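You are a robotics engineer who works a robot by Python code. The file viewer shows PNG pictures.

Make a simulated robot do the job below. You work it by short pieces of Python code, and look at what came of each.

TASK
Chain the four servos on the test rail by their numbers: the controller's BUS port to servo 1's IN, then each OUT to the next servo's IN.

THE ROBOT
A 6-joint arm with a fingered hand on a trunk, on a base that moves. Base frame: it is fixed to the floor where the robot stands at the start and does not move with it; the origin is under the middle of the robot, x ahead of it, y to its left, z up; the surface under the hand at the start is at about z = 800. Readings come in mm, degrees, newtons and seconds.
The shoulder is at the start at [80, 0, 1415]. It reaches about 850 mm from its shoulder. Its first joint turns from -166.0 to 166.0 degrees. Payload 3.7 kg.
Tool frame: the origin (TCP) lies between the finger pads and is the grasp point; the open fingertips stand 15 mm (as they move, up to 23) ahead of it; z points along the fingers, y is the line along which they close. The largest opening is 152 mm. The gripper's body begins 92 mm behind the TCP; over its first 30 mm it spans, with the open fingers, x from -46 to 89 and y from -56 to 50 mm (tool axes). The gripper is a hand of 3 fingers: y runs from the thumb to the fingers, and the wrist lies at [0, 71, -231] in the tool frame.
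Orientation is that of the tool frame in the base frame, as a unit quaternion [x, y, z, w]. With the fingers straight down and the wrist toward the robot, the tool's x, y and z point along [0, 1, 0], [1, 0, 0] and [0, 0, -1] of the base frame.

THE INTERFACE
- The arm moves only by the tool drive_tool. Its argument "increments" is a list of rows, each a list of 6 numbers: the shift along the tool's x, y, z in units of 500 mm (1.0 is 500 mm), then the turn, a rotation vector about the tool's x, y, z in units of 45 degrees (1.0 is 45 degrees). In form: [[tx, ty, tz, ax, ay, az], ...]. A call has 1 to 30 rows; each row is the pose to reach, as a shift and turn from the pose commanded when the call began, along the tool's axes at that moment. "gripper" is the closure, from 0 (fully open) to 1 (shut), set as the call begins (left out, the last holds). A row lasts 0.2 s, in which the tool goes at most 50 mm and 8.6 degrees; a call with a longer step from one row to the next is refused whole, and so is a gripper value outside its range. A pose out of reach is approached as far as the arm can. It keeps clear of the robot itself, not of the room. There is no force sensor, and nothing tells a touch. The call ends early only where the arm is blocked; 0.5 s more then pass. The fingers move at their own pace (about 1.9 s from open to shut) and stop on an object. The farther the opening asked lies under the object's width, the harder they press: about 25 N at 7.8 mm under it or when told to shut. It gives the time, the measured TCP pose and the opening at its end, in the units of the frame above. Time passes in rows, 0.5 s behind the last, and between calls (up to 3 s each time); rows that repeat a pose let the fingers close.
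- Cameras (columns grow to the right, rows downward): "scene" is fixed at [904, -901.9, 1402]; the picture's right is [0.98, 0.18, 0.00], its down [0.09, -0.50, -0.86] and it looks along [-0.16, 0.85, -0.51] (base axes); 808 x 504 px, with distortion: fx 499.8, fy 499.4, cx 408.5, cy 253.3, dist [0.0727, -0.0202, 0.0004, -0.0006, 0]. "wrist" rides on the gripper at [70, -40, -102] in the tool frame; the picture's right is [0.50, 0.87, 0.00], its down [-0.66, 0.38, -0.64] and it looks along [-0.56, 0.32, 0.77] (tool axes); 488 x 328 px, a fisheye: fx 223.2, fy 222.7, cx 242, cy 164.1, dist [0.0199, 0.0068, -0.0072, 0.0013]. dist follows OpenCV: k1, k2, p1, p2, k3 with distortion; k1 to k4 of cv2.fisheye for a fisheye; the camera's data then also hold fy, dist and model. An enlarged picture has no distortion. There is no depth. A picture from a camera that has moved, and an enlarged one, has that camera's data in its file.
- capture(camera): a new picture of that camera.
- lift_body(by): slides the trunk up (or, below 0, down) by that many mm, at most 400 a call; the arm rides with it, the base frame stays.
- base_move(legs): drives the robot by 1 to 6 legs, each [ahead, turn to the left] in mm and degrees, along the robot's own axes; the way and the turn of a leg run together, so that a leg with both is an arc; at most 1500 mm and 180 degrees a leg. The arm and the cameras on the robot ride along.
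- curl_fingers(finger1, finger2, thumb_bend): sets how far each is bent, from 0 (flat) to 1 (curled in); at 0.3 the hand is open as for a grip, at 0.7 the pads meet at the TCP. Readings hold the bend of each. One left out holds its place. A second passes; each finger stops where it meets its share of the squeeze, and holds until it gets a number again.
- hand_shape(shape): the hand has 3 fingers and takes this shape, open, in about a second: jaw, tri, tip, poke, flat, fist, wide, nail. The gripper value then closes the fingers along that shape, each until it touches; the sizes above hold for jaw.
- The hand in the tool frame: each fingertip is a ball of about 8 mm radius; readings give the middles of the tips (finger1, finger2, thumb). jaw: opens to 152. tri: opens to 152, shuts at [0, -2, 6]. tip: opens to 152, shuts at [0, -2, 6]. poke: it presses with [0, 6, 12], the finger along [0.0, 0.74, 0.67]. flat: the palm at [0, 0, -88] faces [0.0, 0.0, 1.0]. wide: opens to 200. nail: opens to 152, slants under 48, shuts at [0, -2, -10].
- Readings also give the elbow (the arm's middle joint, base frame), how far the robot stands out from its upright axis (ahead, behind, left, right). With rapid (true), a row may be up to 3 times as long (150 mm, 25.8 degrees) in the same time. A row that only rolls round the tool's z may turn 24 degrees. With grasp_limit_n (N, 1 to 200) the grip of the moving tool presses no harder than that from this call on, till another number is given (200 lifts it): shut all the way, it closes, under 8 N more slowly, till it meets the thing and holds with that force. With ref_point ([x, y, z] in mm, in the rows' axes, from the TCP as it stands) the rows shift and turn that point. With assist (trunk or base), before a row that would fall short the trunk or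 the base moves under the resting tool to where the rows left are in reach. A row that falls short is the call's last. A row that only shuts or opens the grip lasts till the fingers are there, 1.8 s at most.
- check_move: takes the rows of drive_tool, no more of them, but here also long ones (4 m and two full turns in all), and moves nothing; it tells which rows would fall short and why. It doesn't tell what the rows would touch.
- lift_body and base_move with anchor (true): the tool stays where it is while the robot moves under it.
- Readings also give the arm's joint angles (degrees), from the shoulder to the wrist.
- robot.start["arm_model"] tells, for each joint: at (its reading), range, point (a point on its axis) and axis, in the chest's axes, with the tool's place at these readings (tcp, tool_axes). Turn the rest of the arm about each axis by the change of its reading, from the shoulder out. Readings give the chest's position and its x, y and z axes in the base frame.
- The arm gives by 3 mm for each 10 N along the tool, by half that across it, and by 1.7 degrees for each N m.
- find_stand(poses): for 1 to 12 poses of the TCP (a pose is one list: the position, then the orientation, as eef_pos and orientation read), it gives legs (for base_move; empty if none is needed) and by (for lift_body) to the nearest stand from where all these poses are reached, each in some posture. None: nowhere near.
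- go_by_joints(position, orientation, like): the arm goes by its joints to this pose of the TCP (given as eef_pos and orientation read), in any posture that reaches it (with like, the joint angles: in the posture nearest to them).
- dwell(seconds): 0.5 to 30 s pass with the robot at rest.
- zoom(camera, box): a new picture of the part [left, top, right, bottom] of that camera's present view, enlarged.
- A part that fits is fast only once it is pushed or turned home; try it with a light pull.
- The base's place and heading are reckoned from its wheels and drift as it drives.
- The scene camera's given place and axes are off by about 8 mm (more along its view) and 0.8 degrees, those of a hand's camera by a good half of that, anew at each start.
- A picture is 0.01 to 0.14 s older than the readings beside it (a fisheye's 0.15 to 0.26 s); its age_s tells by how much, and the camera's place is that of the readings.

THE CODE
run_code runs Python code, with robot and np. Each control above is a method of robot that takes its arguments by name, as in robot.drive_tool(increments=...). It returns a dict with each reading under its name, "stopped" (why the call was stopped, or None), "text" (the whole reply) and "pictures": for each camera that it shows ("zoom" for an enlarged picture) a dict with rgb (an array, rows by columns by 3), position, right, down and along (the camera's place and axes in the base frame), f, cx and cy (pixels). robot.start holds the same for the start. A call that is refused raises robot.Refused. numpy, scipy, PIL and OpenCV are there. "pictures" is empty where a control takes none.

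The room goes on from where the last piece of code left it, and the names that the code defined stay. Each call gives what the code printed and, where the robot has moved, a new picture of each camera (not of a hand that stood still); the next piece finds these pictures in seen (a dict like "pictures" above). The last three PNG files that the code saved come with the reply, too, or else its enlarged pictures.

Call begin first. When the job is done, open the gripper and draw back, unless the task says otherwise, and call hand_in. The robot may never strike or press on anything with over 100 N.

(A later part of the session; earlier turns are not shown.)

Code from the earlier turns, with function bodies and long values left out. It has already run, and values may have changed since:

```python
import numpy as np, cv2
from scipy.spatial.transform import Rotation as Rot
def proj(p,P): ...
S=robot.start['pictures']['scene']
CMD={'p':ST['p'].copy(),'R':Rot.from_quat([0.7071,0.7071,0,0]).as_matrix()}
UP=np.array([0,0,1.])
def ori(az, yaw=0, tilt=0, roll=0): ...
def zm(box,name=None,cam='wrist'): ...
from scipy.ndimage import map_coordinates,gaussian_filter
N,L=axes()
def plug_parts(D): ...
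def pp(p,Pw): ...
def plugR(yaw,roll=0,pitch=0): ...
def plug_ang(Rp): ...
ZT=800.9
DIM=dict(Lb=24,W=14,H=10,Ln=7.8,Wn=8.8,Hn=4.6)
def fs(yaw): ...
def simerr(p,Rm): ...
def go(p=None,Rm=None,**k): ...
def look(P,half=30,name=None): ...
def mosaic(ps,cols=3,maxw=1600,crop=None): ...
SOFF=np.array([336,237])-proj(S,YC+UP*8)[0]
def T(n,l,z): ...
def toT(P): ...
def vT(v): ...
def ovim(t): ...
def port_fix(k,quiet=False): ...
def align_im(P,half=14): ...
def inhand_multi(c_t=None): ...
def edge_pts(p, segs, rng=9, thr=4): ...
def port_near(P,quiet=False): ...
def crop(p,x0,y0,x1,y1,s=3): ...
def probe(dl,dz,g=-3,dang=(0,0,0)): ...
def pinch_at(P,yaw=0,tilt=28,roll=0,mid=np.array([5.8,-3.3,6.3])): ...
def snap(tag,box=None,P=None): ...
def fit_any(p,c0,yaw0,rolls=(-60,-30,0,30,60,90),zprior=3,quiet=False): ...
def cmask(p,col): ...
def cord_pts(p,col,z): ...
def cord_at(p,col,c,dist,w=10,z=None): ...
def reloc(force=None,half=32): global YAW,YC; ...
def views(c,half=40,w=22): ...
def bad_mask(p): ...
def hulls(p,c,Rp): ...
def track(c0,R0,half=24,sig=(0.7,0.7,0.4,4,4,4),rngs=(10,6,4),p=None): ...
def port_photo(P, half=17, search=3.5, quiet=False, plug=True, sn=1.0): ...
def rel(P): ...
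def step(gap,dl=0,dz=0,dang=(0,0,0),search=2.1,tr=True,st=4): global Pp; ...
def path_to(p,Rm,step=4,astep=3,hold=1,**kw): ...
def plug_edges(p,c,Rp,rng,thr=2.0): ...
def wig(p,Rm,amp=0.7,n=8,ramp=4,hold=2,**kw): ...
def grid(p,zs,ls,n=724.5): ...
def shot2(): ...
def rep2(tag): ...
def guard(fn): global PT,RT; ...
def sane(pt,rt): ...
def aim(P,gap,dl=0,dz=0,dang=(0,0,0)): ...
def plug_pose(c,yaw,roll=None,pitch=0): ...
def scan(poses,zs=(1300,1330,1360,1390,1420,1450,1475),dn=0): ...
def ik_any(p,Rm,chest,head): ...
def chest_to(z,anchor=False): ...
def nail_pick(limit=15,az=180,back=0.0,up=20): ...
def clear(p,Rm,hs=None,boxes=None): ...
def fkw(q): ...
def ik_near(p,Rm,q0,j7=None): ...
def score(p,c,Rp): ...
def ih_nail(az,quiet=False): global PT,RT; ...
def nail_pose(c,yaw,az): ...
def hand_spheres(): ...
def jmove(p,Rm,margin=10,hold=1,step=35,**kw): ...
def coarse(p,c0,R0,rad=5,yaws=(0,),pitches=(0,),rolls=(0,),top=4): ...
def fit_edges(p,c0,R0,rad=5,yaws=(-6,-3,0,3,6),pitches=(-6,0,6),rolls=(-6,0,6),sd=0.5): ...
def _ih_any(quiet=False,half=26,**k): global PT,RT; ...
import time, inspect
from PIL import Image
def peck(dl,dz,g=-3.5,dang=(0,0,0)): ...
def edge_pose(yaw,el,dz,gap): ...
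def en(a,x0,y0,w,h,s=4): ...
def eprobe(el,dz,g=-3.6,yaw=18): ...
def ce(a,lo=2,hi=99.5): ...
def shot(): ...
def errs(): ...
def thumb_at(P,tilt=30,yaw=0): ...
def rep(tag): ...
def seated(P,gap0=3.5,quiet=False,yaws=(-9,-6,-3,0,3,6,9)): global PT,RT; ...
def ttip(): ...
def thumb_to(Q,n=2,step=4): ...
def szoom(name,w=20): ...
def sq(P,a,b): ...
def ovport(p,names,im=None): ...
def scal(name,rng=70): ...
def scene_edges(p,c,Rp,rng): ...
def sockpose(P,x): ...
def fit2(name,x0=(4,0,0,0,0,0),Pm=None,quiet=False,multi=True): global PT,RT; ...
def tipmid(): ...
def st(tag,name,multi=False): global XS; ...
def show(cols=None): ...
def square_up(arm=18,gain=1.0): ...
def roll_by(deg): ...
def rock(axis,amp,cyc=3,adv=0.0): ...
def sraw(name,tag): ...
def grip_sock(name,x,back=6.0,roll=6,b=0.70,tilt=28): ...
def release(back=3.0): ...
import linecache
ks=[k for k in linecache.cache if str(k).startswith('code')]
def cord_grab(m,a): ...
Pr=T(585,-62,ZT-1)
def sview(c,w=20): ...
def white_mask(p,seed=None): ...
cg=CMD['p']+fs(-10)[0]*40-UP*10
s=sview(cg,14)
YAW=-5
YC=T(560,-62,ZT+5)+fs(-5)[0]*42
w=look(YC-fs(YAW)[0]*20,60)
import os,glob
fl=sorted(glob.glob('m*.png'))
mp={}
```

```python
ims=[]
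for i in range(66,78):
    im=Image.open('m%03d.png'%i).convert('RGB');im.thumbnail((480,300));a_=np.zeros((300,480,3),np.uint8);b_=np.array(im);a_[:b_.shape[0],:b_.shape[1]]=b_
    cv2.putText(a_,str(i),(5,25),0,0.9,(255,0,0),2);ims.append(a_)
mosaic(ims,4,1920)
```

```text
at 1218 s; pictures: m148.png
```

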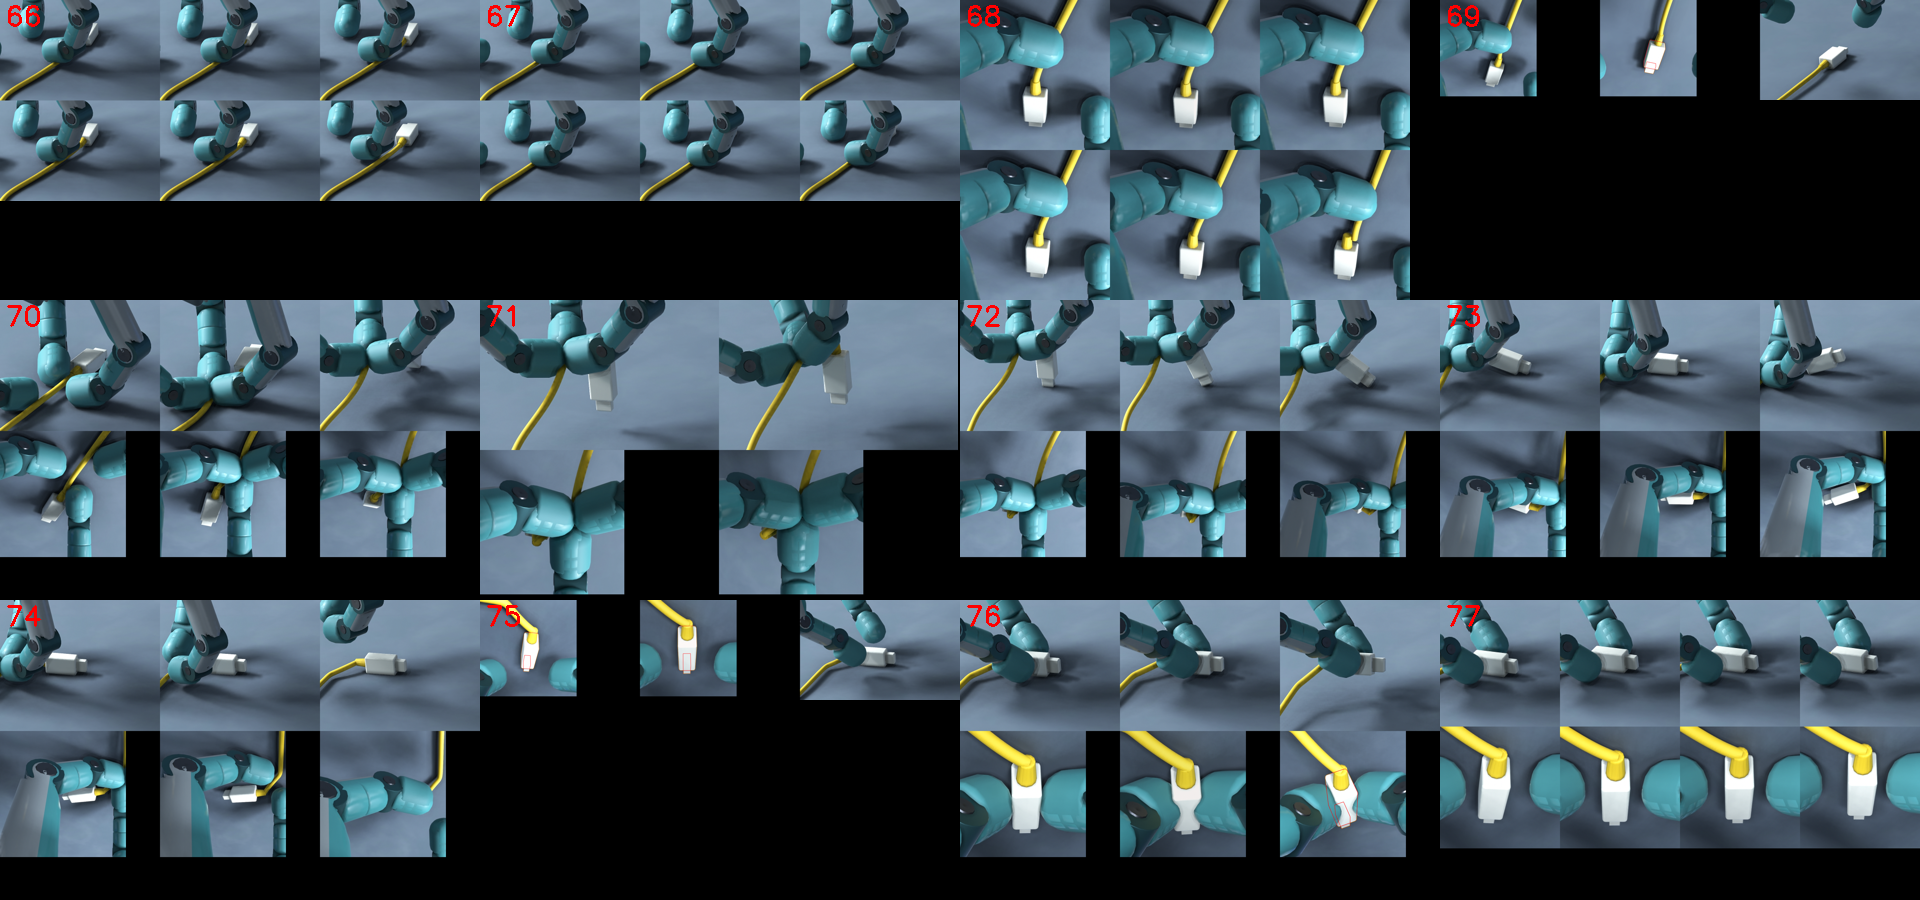

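View /workdir/runs/start0/m070.png

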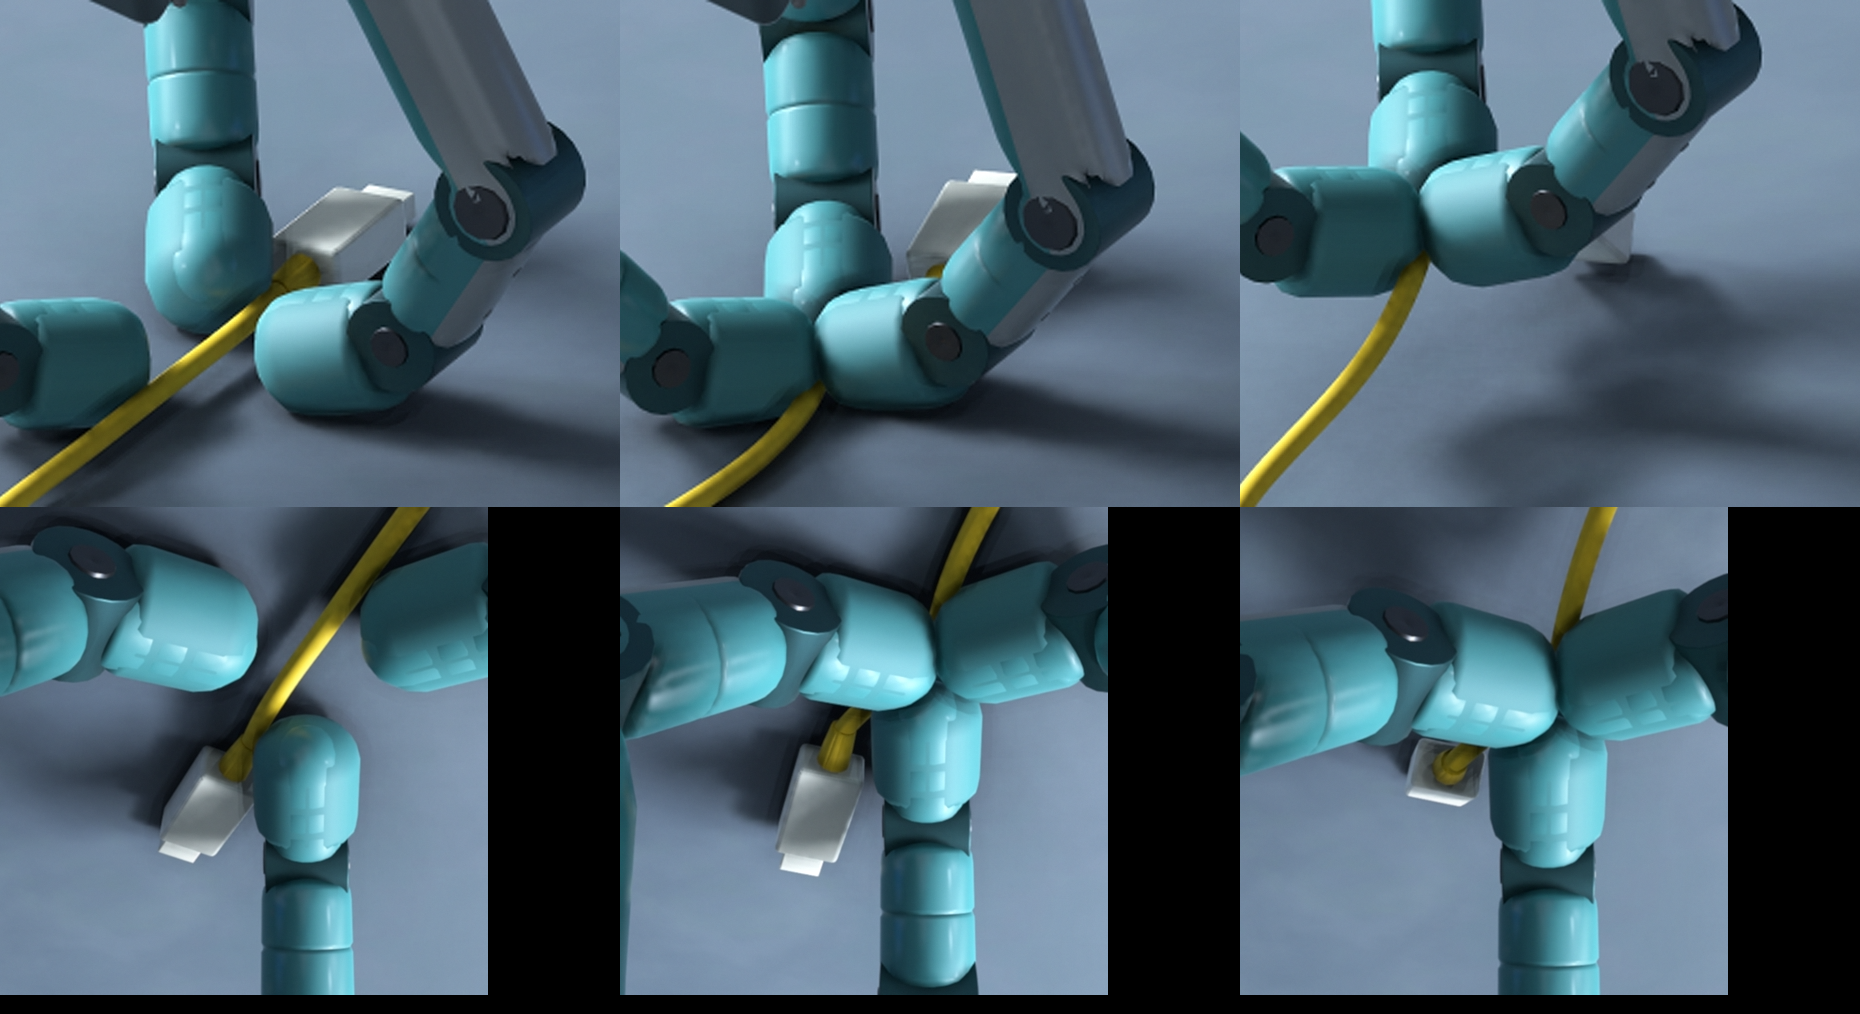

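View /workdir/runs/start0/m074.png

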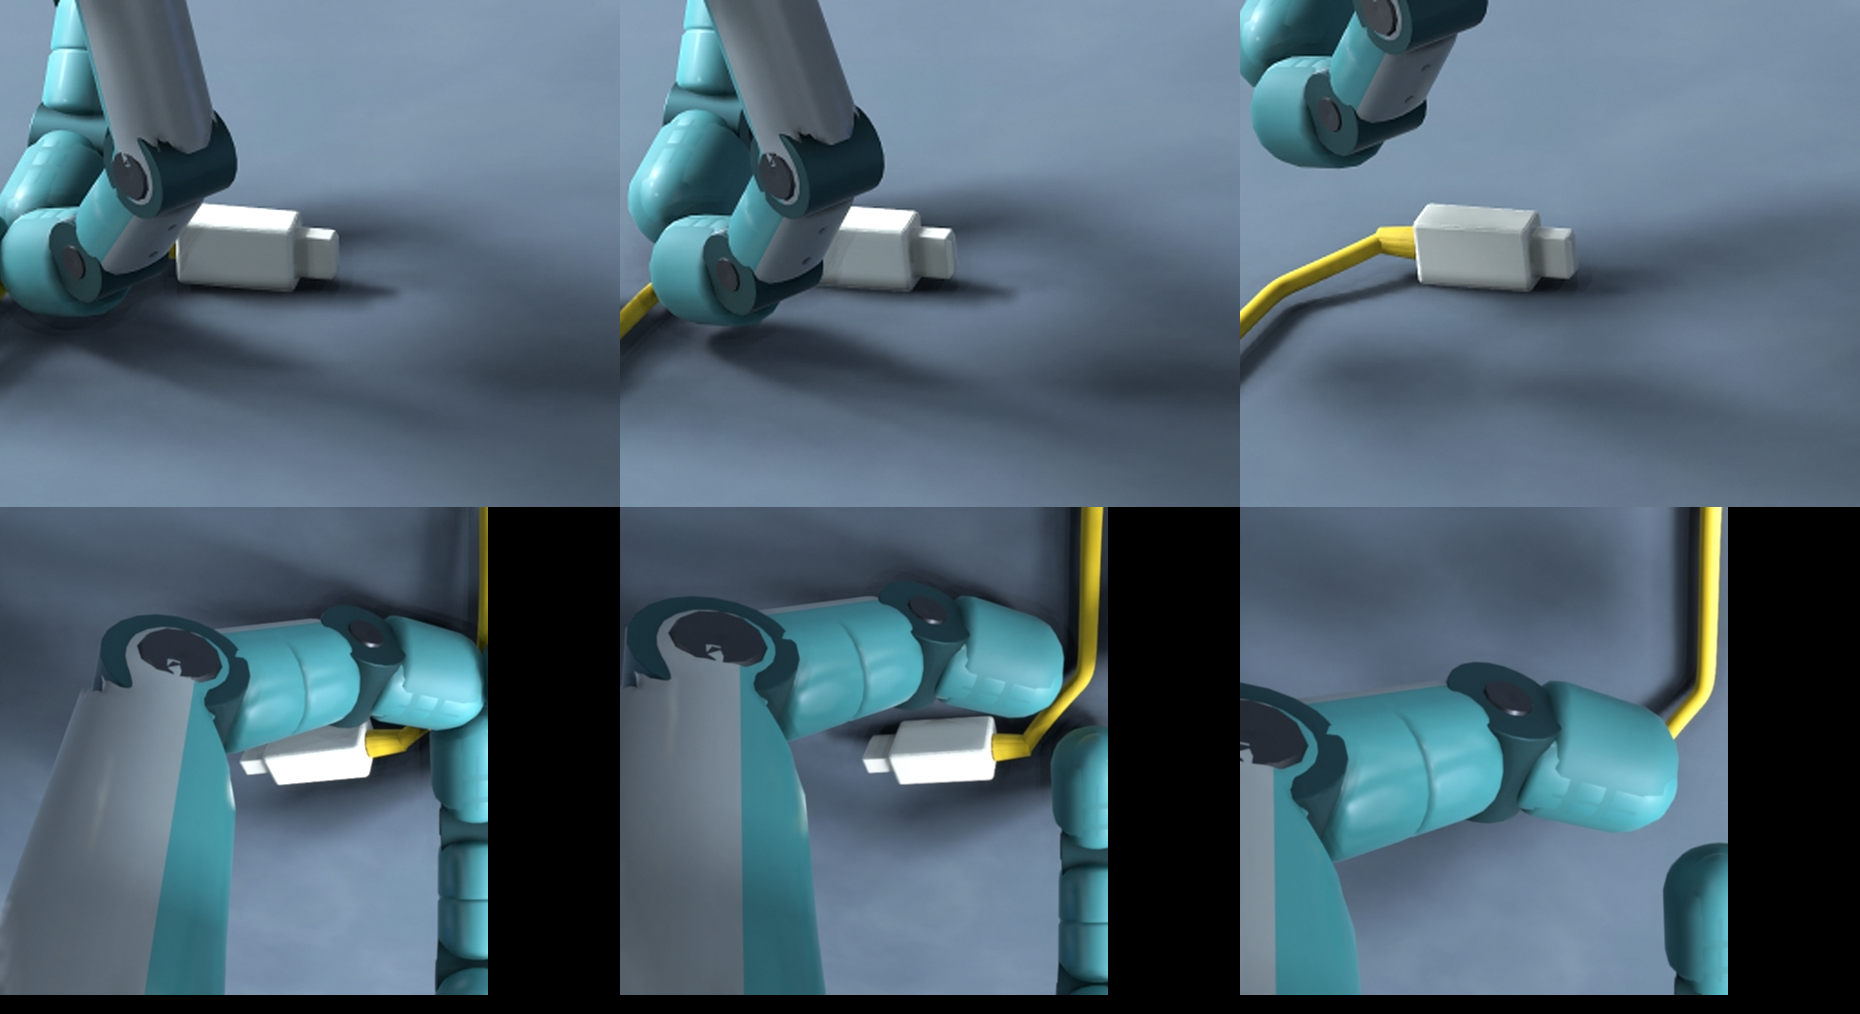

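```python
go(CMD['p']+UP*10+L*15,ori(180,15,0),gripper=0.55,hold=4,quiet=True)
t=reloc(force=0,half=36)
p=look(YC-fs(YAW)[0]*35,62)
X=cord_pts(p,'y',ZT+5);kink=YC-fs(YAW)[0]*45
m,a,n_=cord_at(p,'y',kink,14,w=8,z=ZT+5) if False else (None,None,None)
r_=np.linalg.norm((X-kink)[:,:2],axis=1);k=(abs(r_-14)<8)&(np.linalg.norm((X-YC)[:,:2],axis=1)>46)
m=X[k].mean(0);d=np.linalg.svd(X[k]-m,full_matrices=False)[2][0];d*=np.sign(d@(kink-m));a=np.degrees(np.arctan2(d@L,d@N));print(toT(m),a,k.sum())
im=np.ascontiguousarray(p['rgb'].copy())
for q in (m,kink): cv2.circle(im,tuple(int(v) for v in pp(p,q[None])[0]),4,(255,0,0),1)
mosaic([ovim(t),im],2)
```

```text
plug [604.76 -64.52 805.96] [-17.99  -2.22  -1.19] 0.042 1.0
[550.37 -58.61 805.9 ] 48.738790304722556 839
at 1219 s; pictures: scene, wrist, m149.png
```

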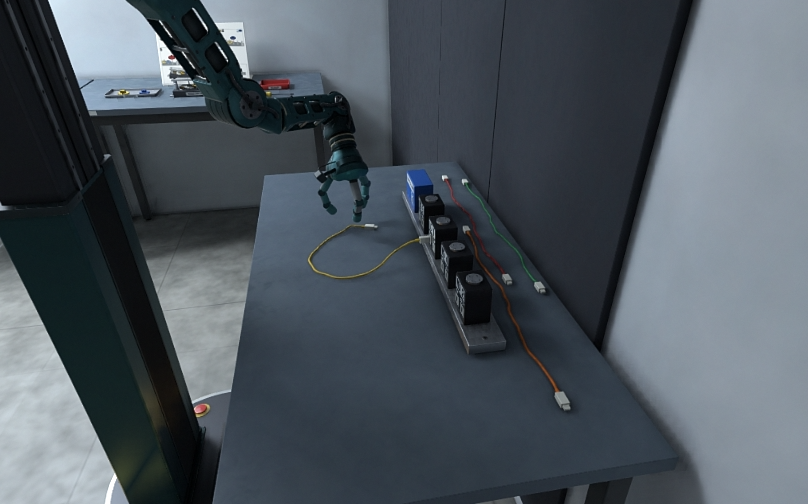

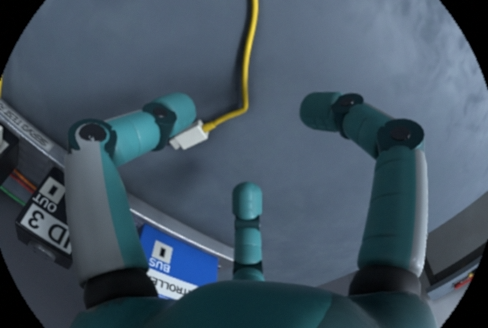

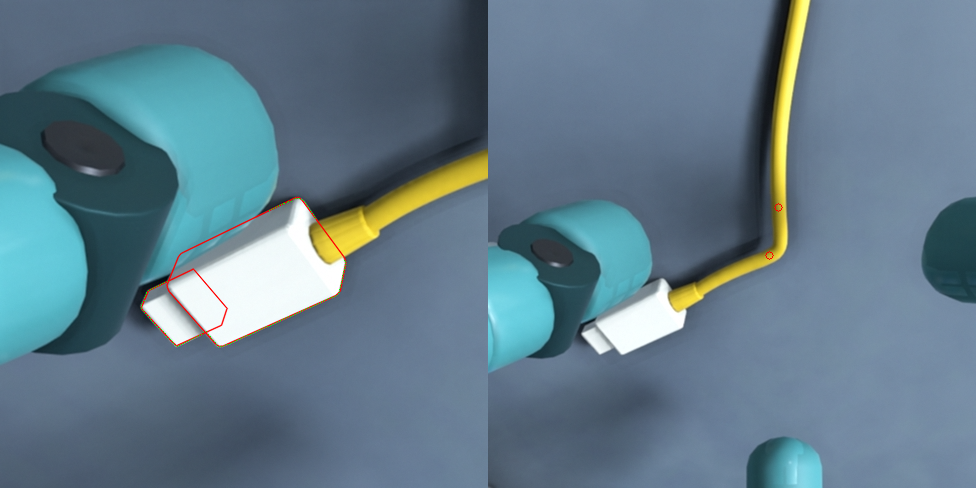

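```python
m=m-fs(a)[0]*2.5
Pr=cord_grab(m,a)
go(Pr+UP*72,step=9,hold=4,quiet=True)
A=[];B=[];views(CMD['p']+fs(a-40)[0]*25-UP*25,55,24)
go(Pr+UP*72+N*10,ori(180,15,0),hold=4,quiet=True);views(CMD['p']+fs(-20)[0]*25-UP*25,55,24)
mosaic(A+B,2,1500)
```

```text
tips [[9.7, 3.9, -7.5], [-9.3, 5.5, -7.5], [0.0, -8.1, -7.7]] [ 1.85 -0.48  0.1 ]
at 1231 s; pictures: scene, wrist, m150.png
```

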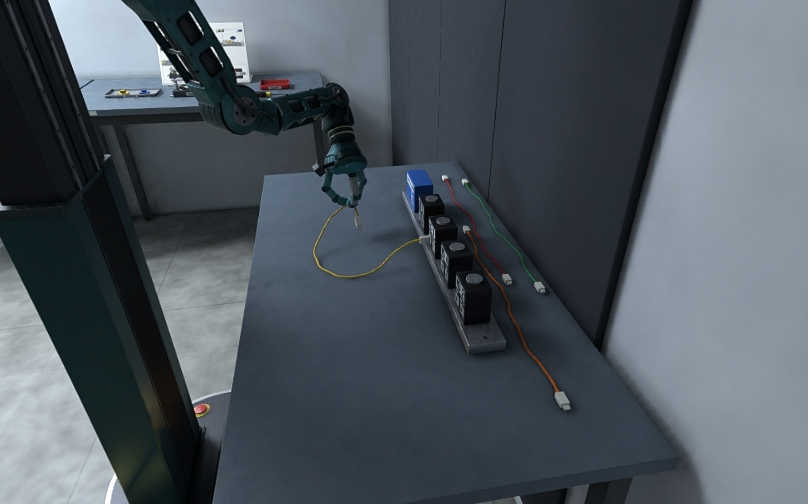

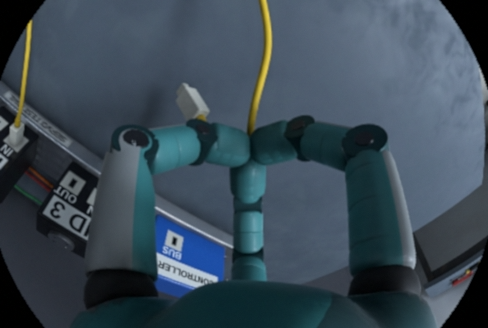

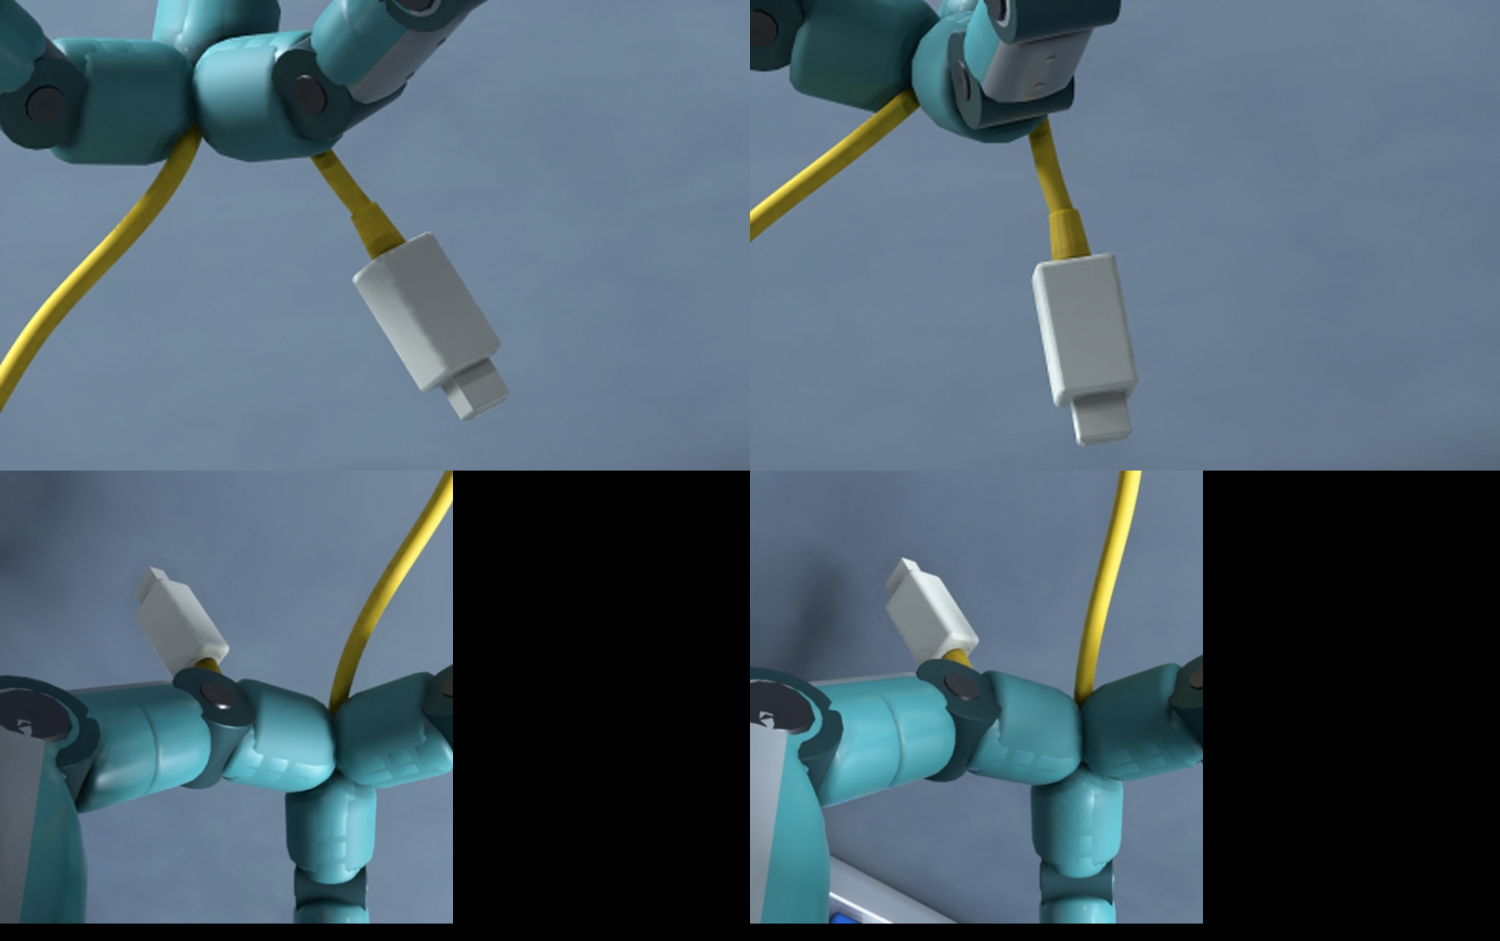

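```python
def padsq(p):
    q=dict(p);h,w_=p['rgb'].shape[:2];q['rgb']=np.pad(p['rgb'],((0,max(0,w_-h)),(0,0),(0,0)),mode='edge');return q
def blob(p,near,thr=70):
    im=p['rgb'].astype(float);w_=gaussian_filter(im.min(2)-1.3*(im.max(2)-im.min(2)),0.8)
    m=cv2.morphologyEx((w_>thr).astype(np.uint8),cv2.MORPH_OPEN,np.ones((5,5)));m=cv2.morphologyEx(m,cv2.MORPH_CLOSE,np.ones((9,9)))
    n_,lab,stt,cen=cv2.connectedComponentsWithStats(m);ppm=p['f']/np.linalg.norm(near-p['position']);u=pp(p,near[None])[0]
    ok=[i for i in range(1,n_) if 60<stt[i,4]/ppm**2<700]
    i=min(ok,key=lambda i:np.linalg.norm(cen[i]-u));return (lab==i),cen[i]
def sil(p,c,Rp,shape,sc=1):
    m=np.zeros((shape[0]//sc,shape[1]//sc),np.uint8)
    for part in plug_parts(DIM): cv2.fillConvexPoly(m,np.round(cv2.convexHull((pp(p,c+part@Rp.T)/sc).astype(np.float32))[:,0]*16).astype(np.int32),1,8,4)
    return m
def ray(p,uv):
    d=np.array([(uv[0]-p['cx'])/p['f'],(uv[1]-p['cy'])/p['f'],1])@np.array([p['right'],p['down'],p['along']]);return d/np.linalg.norm(d)
def fit_free(c0,f0,w=None,s=None,cone=35,quiet=False,thr=(70,60)):
    w=look(c0,36) if w is None else w;s=sview(c0,16) if s is None else s
    mw,uw=blob(w,c0,thr[0]);ms,us=blob(s,c0,thr[1]);d1,d2=ray(w,uw),ray(s,us)
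    tt=np.linalg.lstsq(np.c_[d1,-d2],s['position']-w['position'],rcond=None)[0];c=w['position']+d1*tt[0]
    PP=plug_parts(DIM);sc=3;M=[m[::sc,::sc][:m.shape[0]//sc,:m.shape[1]//sc] for m in(mw,ms)];OK=[~cv2.dilate(bad_mask(p).astype(np.uint8),np.ones((3,3))).astype(bool)[::sc,::sc][:m.shape[0]//sc,:m.shape[1]//sc] for p,m in((w,mw),(s,ms))]
    rng=np.random.default_rng(0)
    def cost(x,R0):
        Rp=Rot.from_rotvec(np.radians(x[3:6])).as_matrix()@R0;cc=c+x[:3];e=0
        for i,(p,m,ok) in enumerate(zip((w,s),M,OK)):
            k=sil(p,cc+(s['right']*x[6]+s['down']*x[7])*i,Rp,p['rgb'].shape,sc).astype(bool)&ok
            e+=1-(k&m).sum()/max(1,(k|m).sum())
        return e+1e-3*(x[6]**2+x[7]**2)/4
    y0=np.degrees(np.arctan2(f0@L,f0@N));p0=np.degrees(np.arcsin(f0[2]));B0=plugR(y0,0,p0);c_=[]
    for dy in np.linspace(-cone,cone,5):
        for dp in np.linspace(-cone,cone,5):
            for ro in range(0,180,22):
                R0=B0@Rot.from_euler('ZYX',[dy,dp,ro],degrees=True).as_matrix();x=np.r_[-R0[:,0]*1.5,np.zeros(5)];c_.append((cost(x,R0),x,R0))
    c_.sort(key=lambda r:r[0]);res=[]
    for e,x,R0 in c_[:5]:
        sg=np.array([1.2]*3+[7]*3+[.8]*2)
        for it in range(260):
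            xn=x+sg*rng.normal(size=8)*(rng.random(8)<0.45)*(1-it/300);en=cost(xn,R0)
            if en<e:e,x=en,xn
        res.append((e,x,Rot.from_rotvec(np.radians(x[3:6])).as_matrix()@R0))
    res.sort(key=lambda r:r[0]);e,x,Rp=res[0];cc=c+x[:3]
    if not quiet:
        for r in res[:3]:print('cost %.3f'%r[0],toT(c+r[1][:3]),np.round(plug_ang(r[2]),0))
    ims=[]
    for i,p in enumerate((w,s)):
        ims.append(ovim((p,cc+(s['right']*x[6]+s['down']*x[7])*i,Rp,None)))
    return cc,Rp,ims
t0=time.time()
f0=plugR(-70,0,-45)[:,0];c0=CMD['p']+fs(15)[0]*12+f0*42
cc,Rp,ims=fit_free(c0,f0);print(time.time()-t0,vT(cc-CMD['p']));mosaic(ims,2)
```

```text
cost 0.064 [576.4  -94.08 837.52] [-83.   6. -49.]
cost 0.116 [574.9  -93.4  840.35] [-84.  13. -45.]
cost 0.125 [575.47 -94.12 839.59] [-84.  64. -50.]
5.856690406799316 [ 18.8  -34.58 -34.38]
at 1231 s; pictures: m151.png
```

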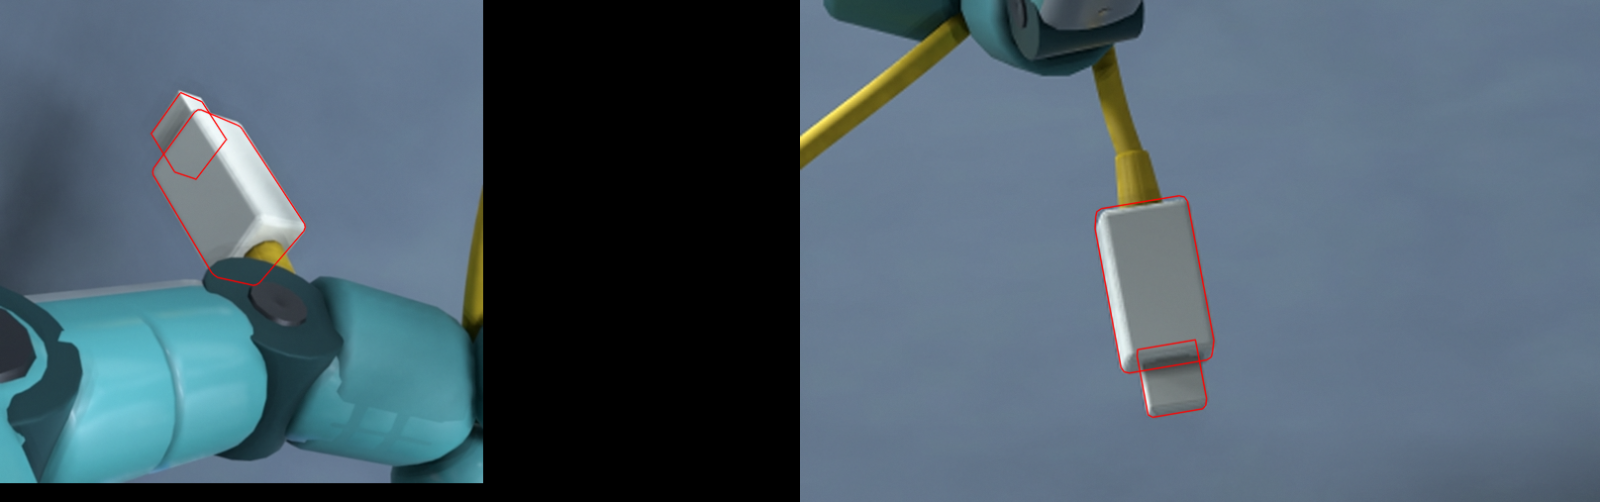

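```python
NODE=CMD['R'].T@(cc-Rp[:,0]*45-CMD['p']);print(NODE)
def node_pose(Q,Rm): return Q-Rm@NODE,Rm
Q0=T(600,-62,ZT+76)
for ro in (25,35,45):
    P_=node_pose(Q0,ori(180,15,0,ro));print(ro,simerr(*P_),clear(*P_))
go(*node_pose(Q0,ori(180,15,0,40)),step=12,astep=5,hold=5)
f0=plugR(-83,0,-78)[:,0];cc,Rp,ims=fit_free(Q0+f0*45,f0,cone=20);print(vT(cc-Rp[:,0]*45-Q0));mosaic(ims,2)
```

```text
[-13.38  -9.11   0.36]
25 (1.1639526460485166e-11, array([-24.72,  14.07,   0.  ,  79.38, -14.85, -95.83, -81.53])) 64.40127941622268
35 (1.1943187708721984e-11, array([-18.42,  13.33,   0.  ,  78.68,  -4.98, -92.31, -86.81])) 60.05448286076546
45 (2.0331861837554793e-11, array([-12.35,  13.65,   0.  ,  74.89,   5.01, -88.79, -92.81])) 53.726582491132945
tcp(T) [587.29 -58.4  881.8 ] err [ 1.97  0.54 -1.23] 0.43 deg q [-15.3  13.2   0.   77.4  -0.2 -90.2 -89.6] open 0.0
cost 0.095 [598.88 -74.97 833.61] [-96. -18. -70.]
cost 0.120 [598.12 -76.35 834.8 ] [-97.  50. -69.]
cost 0.126 [598.82 -75.28 833.9 ] [-97.  49. -73.]
[ 0.43  2.49 -1.06]
at 1233 s; pictures: scene, wrist, m152.png
```

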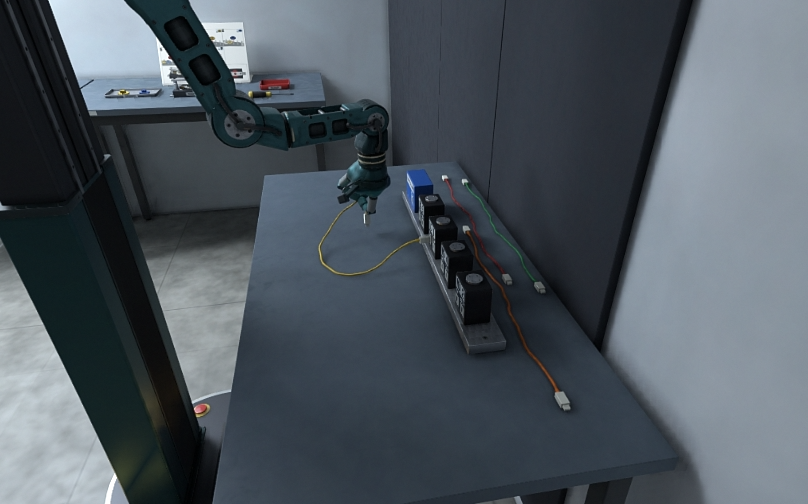

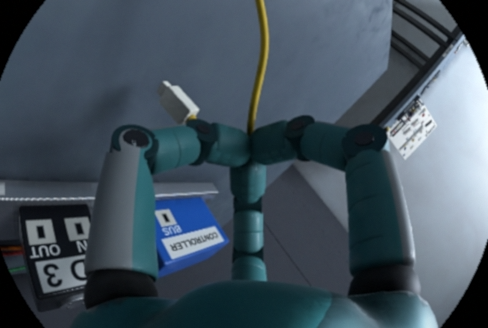

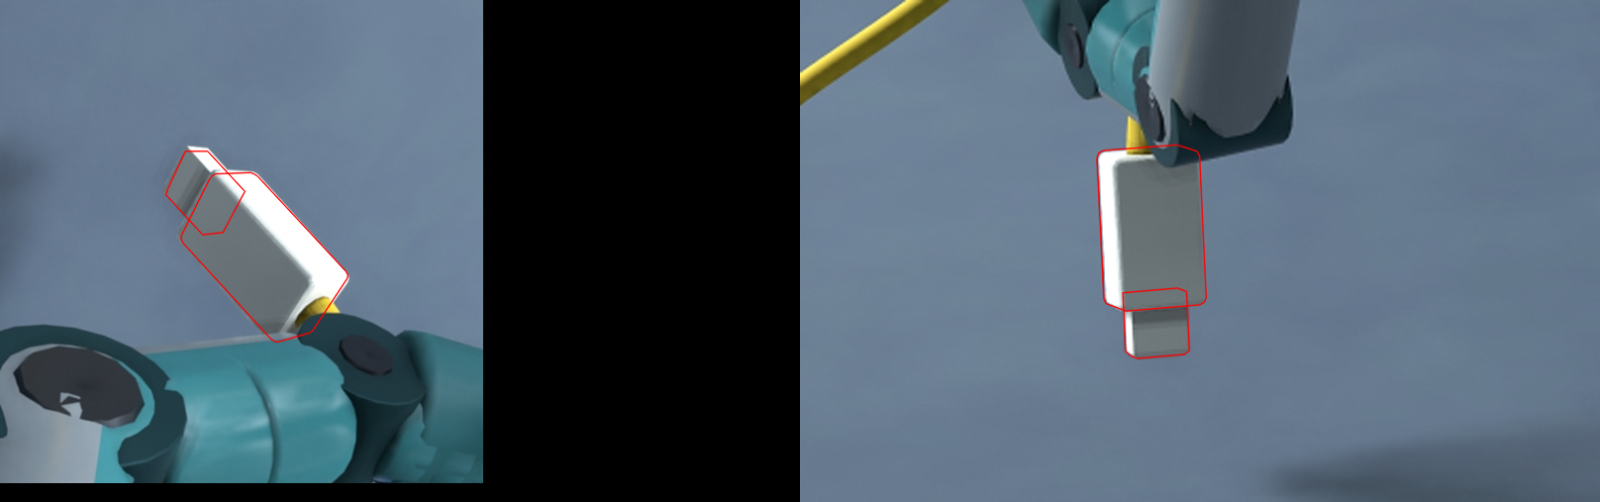

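```python
f=Rp[:,0];Wv=Rp[:,1]-UP*(Rp[:,1]@UP);Wv/=np.linalg.norm(Wv);Wv*=np.sign(Wv@N);wy=np.degrees(np.arctan2(Wv@L,Wv@N));print('W yaw',wy)
nose=cc+f*19.8;NZ=nose.copy();NZ[2]=ZT+0.5
LK=63.0
def nd(fv): return NZ-fv/np.linalg.norm(fv)*LK
A=[];B=[]
def vw(c,half=45): A.append(sview(c,20));B.append(look(c,half))
Rh=ori(180,15,0,40)
go(*node_pose(nd(f)+UP*3,Rh),step=5,quiet=True);go(*node_pose(nd(f),Rh),step=2,hold=1,quiet=True)
for k in (0.66,0.33,0.0):
    fv=(f+UP*abs(f[2]))*k-UP*abs(f[2]);go(*node_pose(nd(fv),Rh),step=4,quiet=True,hold=0 if k else 1)
vw(NZ+UP*25)
for psi in (12,25,38,50):
    fv=Wv*np.sin(np.radians(psi))-UP*np.cos(np.radians(psi));go(*node_pose(nd(fv),Rh),step=5,quiet=True,hold=1 if psi in(25,50) else 0)
    if psi in(25,50):vw(NZ-fv*22)
mosaic(A+B,3,1700,crop=560)
```

```text
W yaw 11.511283491251334
at 1242 s; pictures: scene, wrist, m153.png
```

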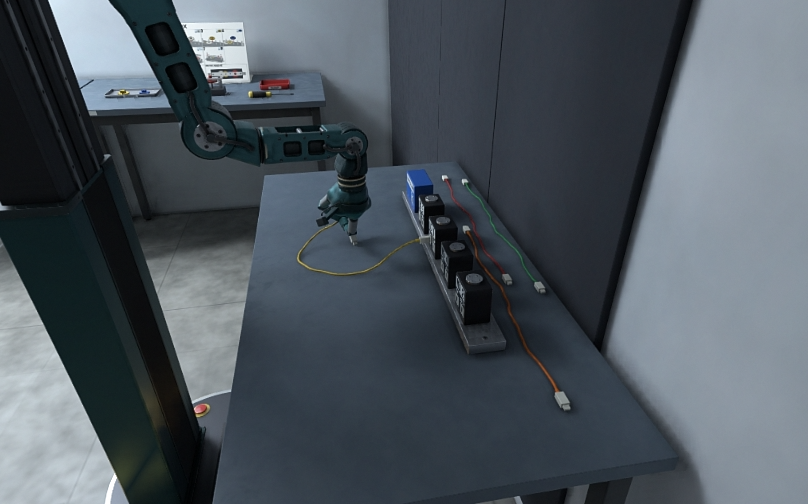

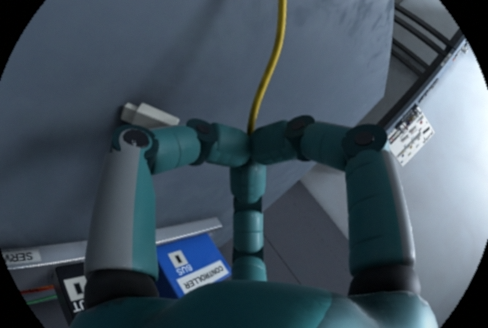

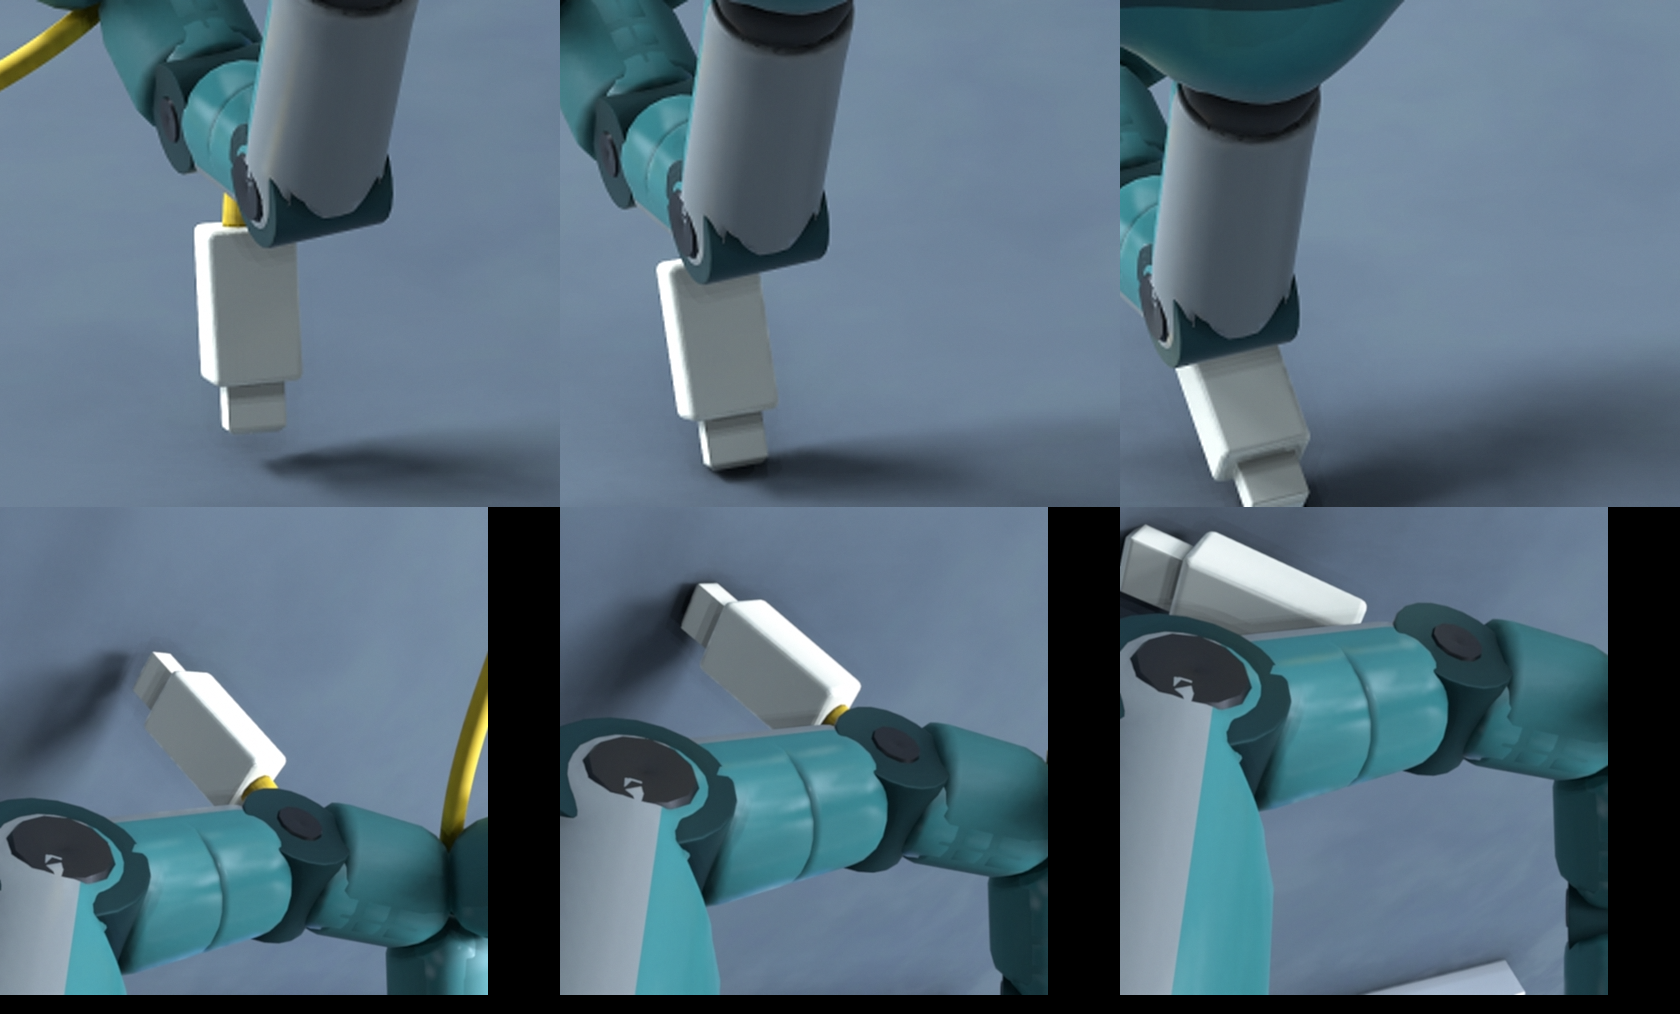

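```python
go(*node_pose(T(580,-62,ZT+80),ori(180,15,0,20)),step=10,hold=2,quiet=True)
ims=[]
for uv in [(563,401),(540,287),(507,279),(467,230),(465,182),(445,178)]:
    ims.append(zm([uv[0]-20,uv[1]-12,uv[0]+20,uv[1]+12],cam='scene')['rgb'][53:453,154:654])
mosaic(ims,3)
```

```text
at 1244 s; pictures: scene, wrist, m154.png
```

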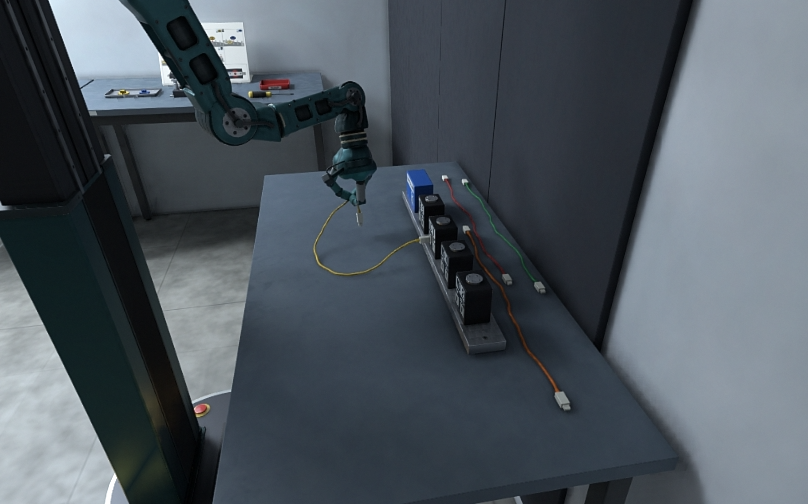

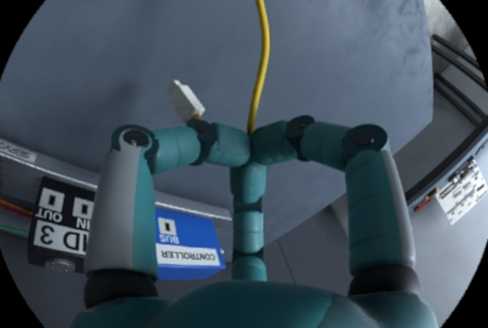

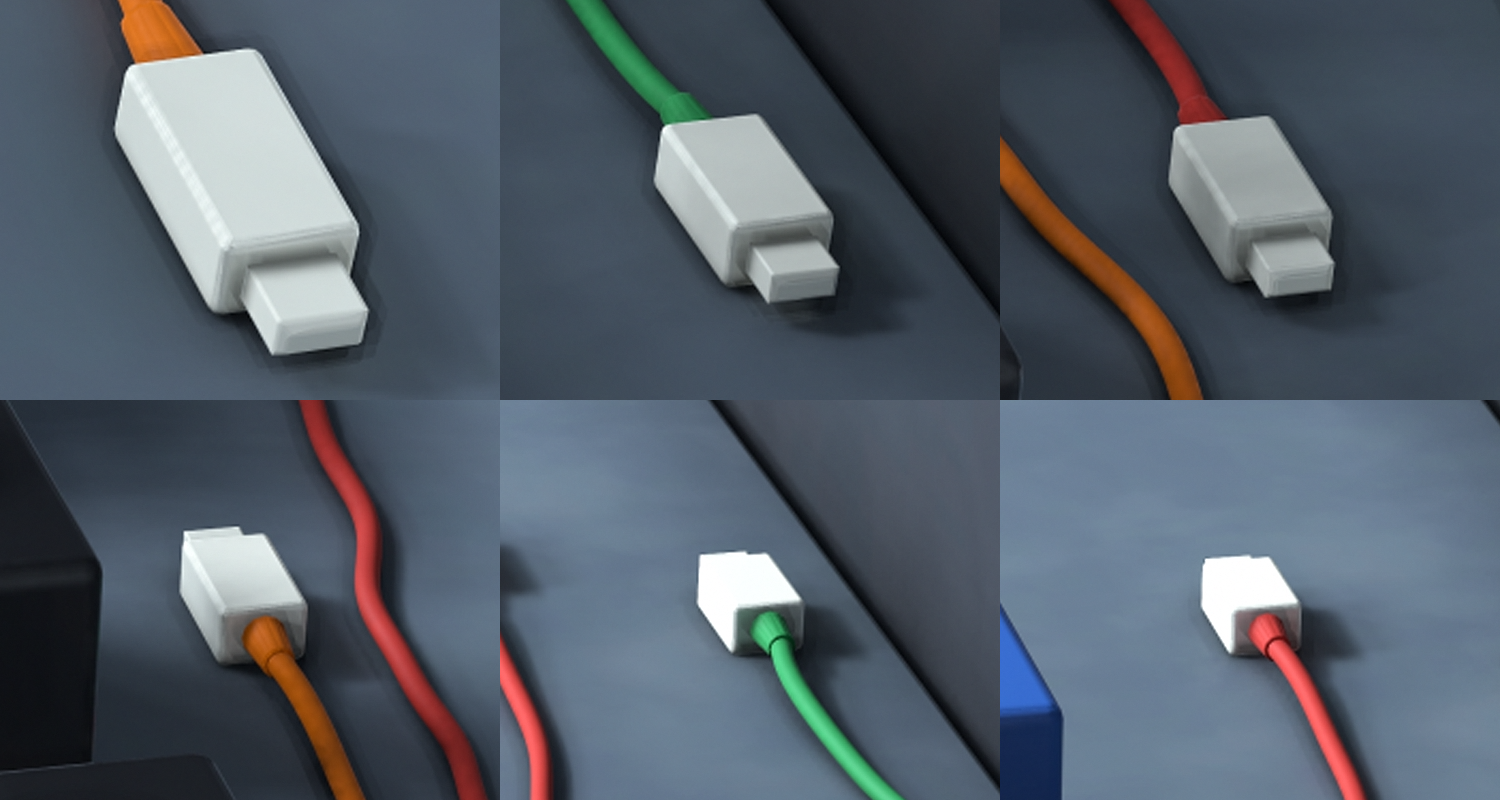

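```python
go(T(545,-75,ZT+60),ori(180,60,0,0),step=12,hold=1,quiet=True)
for h,dx in((45,0),(30,-6),(15,-12),(2,-14)): go(T(545+dx,-75,ZT+h),step=6,quiet=True)
go(CMD['p'],hold=5,gripper=0.8,grasp_limit_n=30,quiet=True)
go(CMD['p']+UP*38,step=8,hold=1,gripper=0.55,quiet=True)
go(T(560,-60,ZT+48),ori(150,0,0),hold=2,quiet=True)
w=look(T(565,-70,ZT+5),70);mosaic([w,sview(T(565,-70,ZT+5),25)],2)
```

```text
at 1258 s; pictures: scene, wrist, m155.png
```

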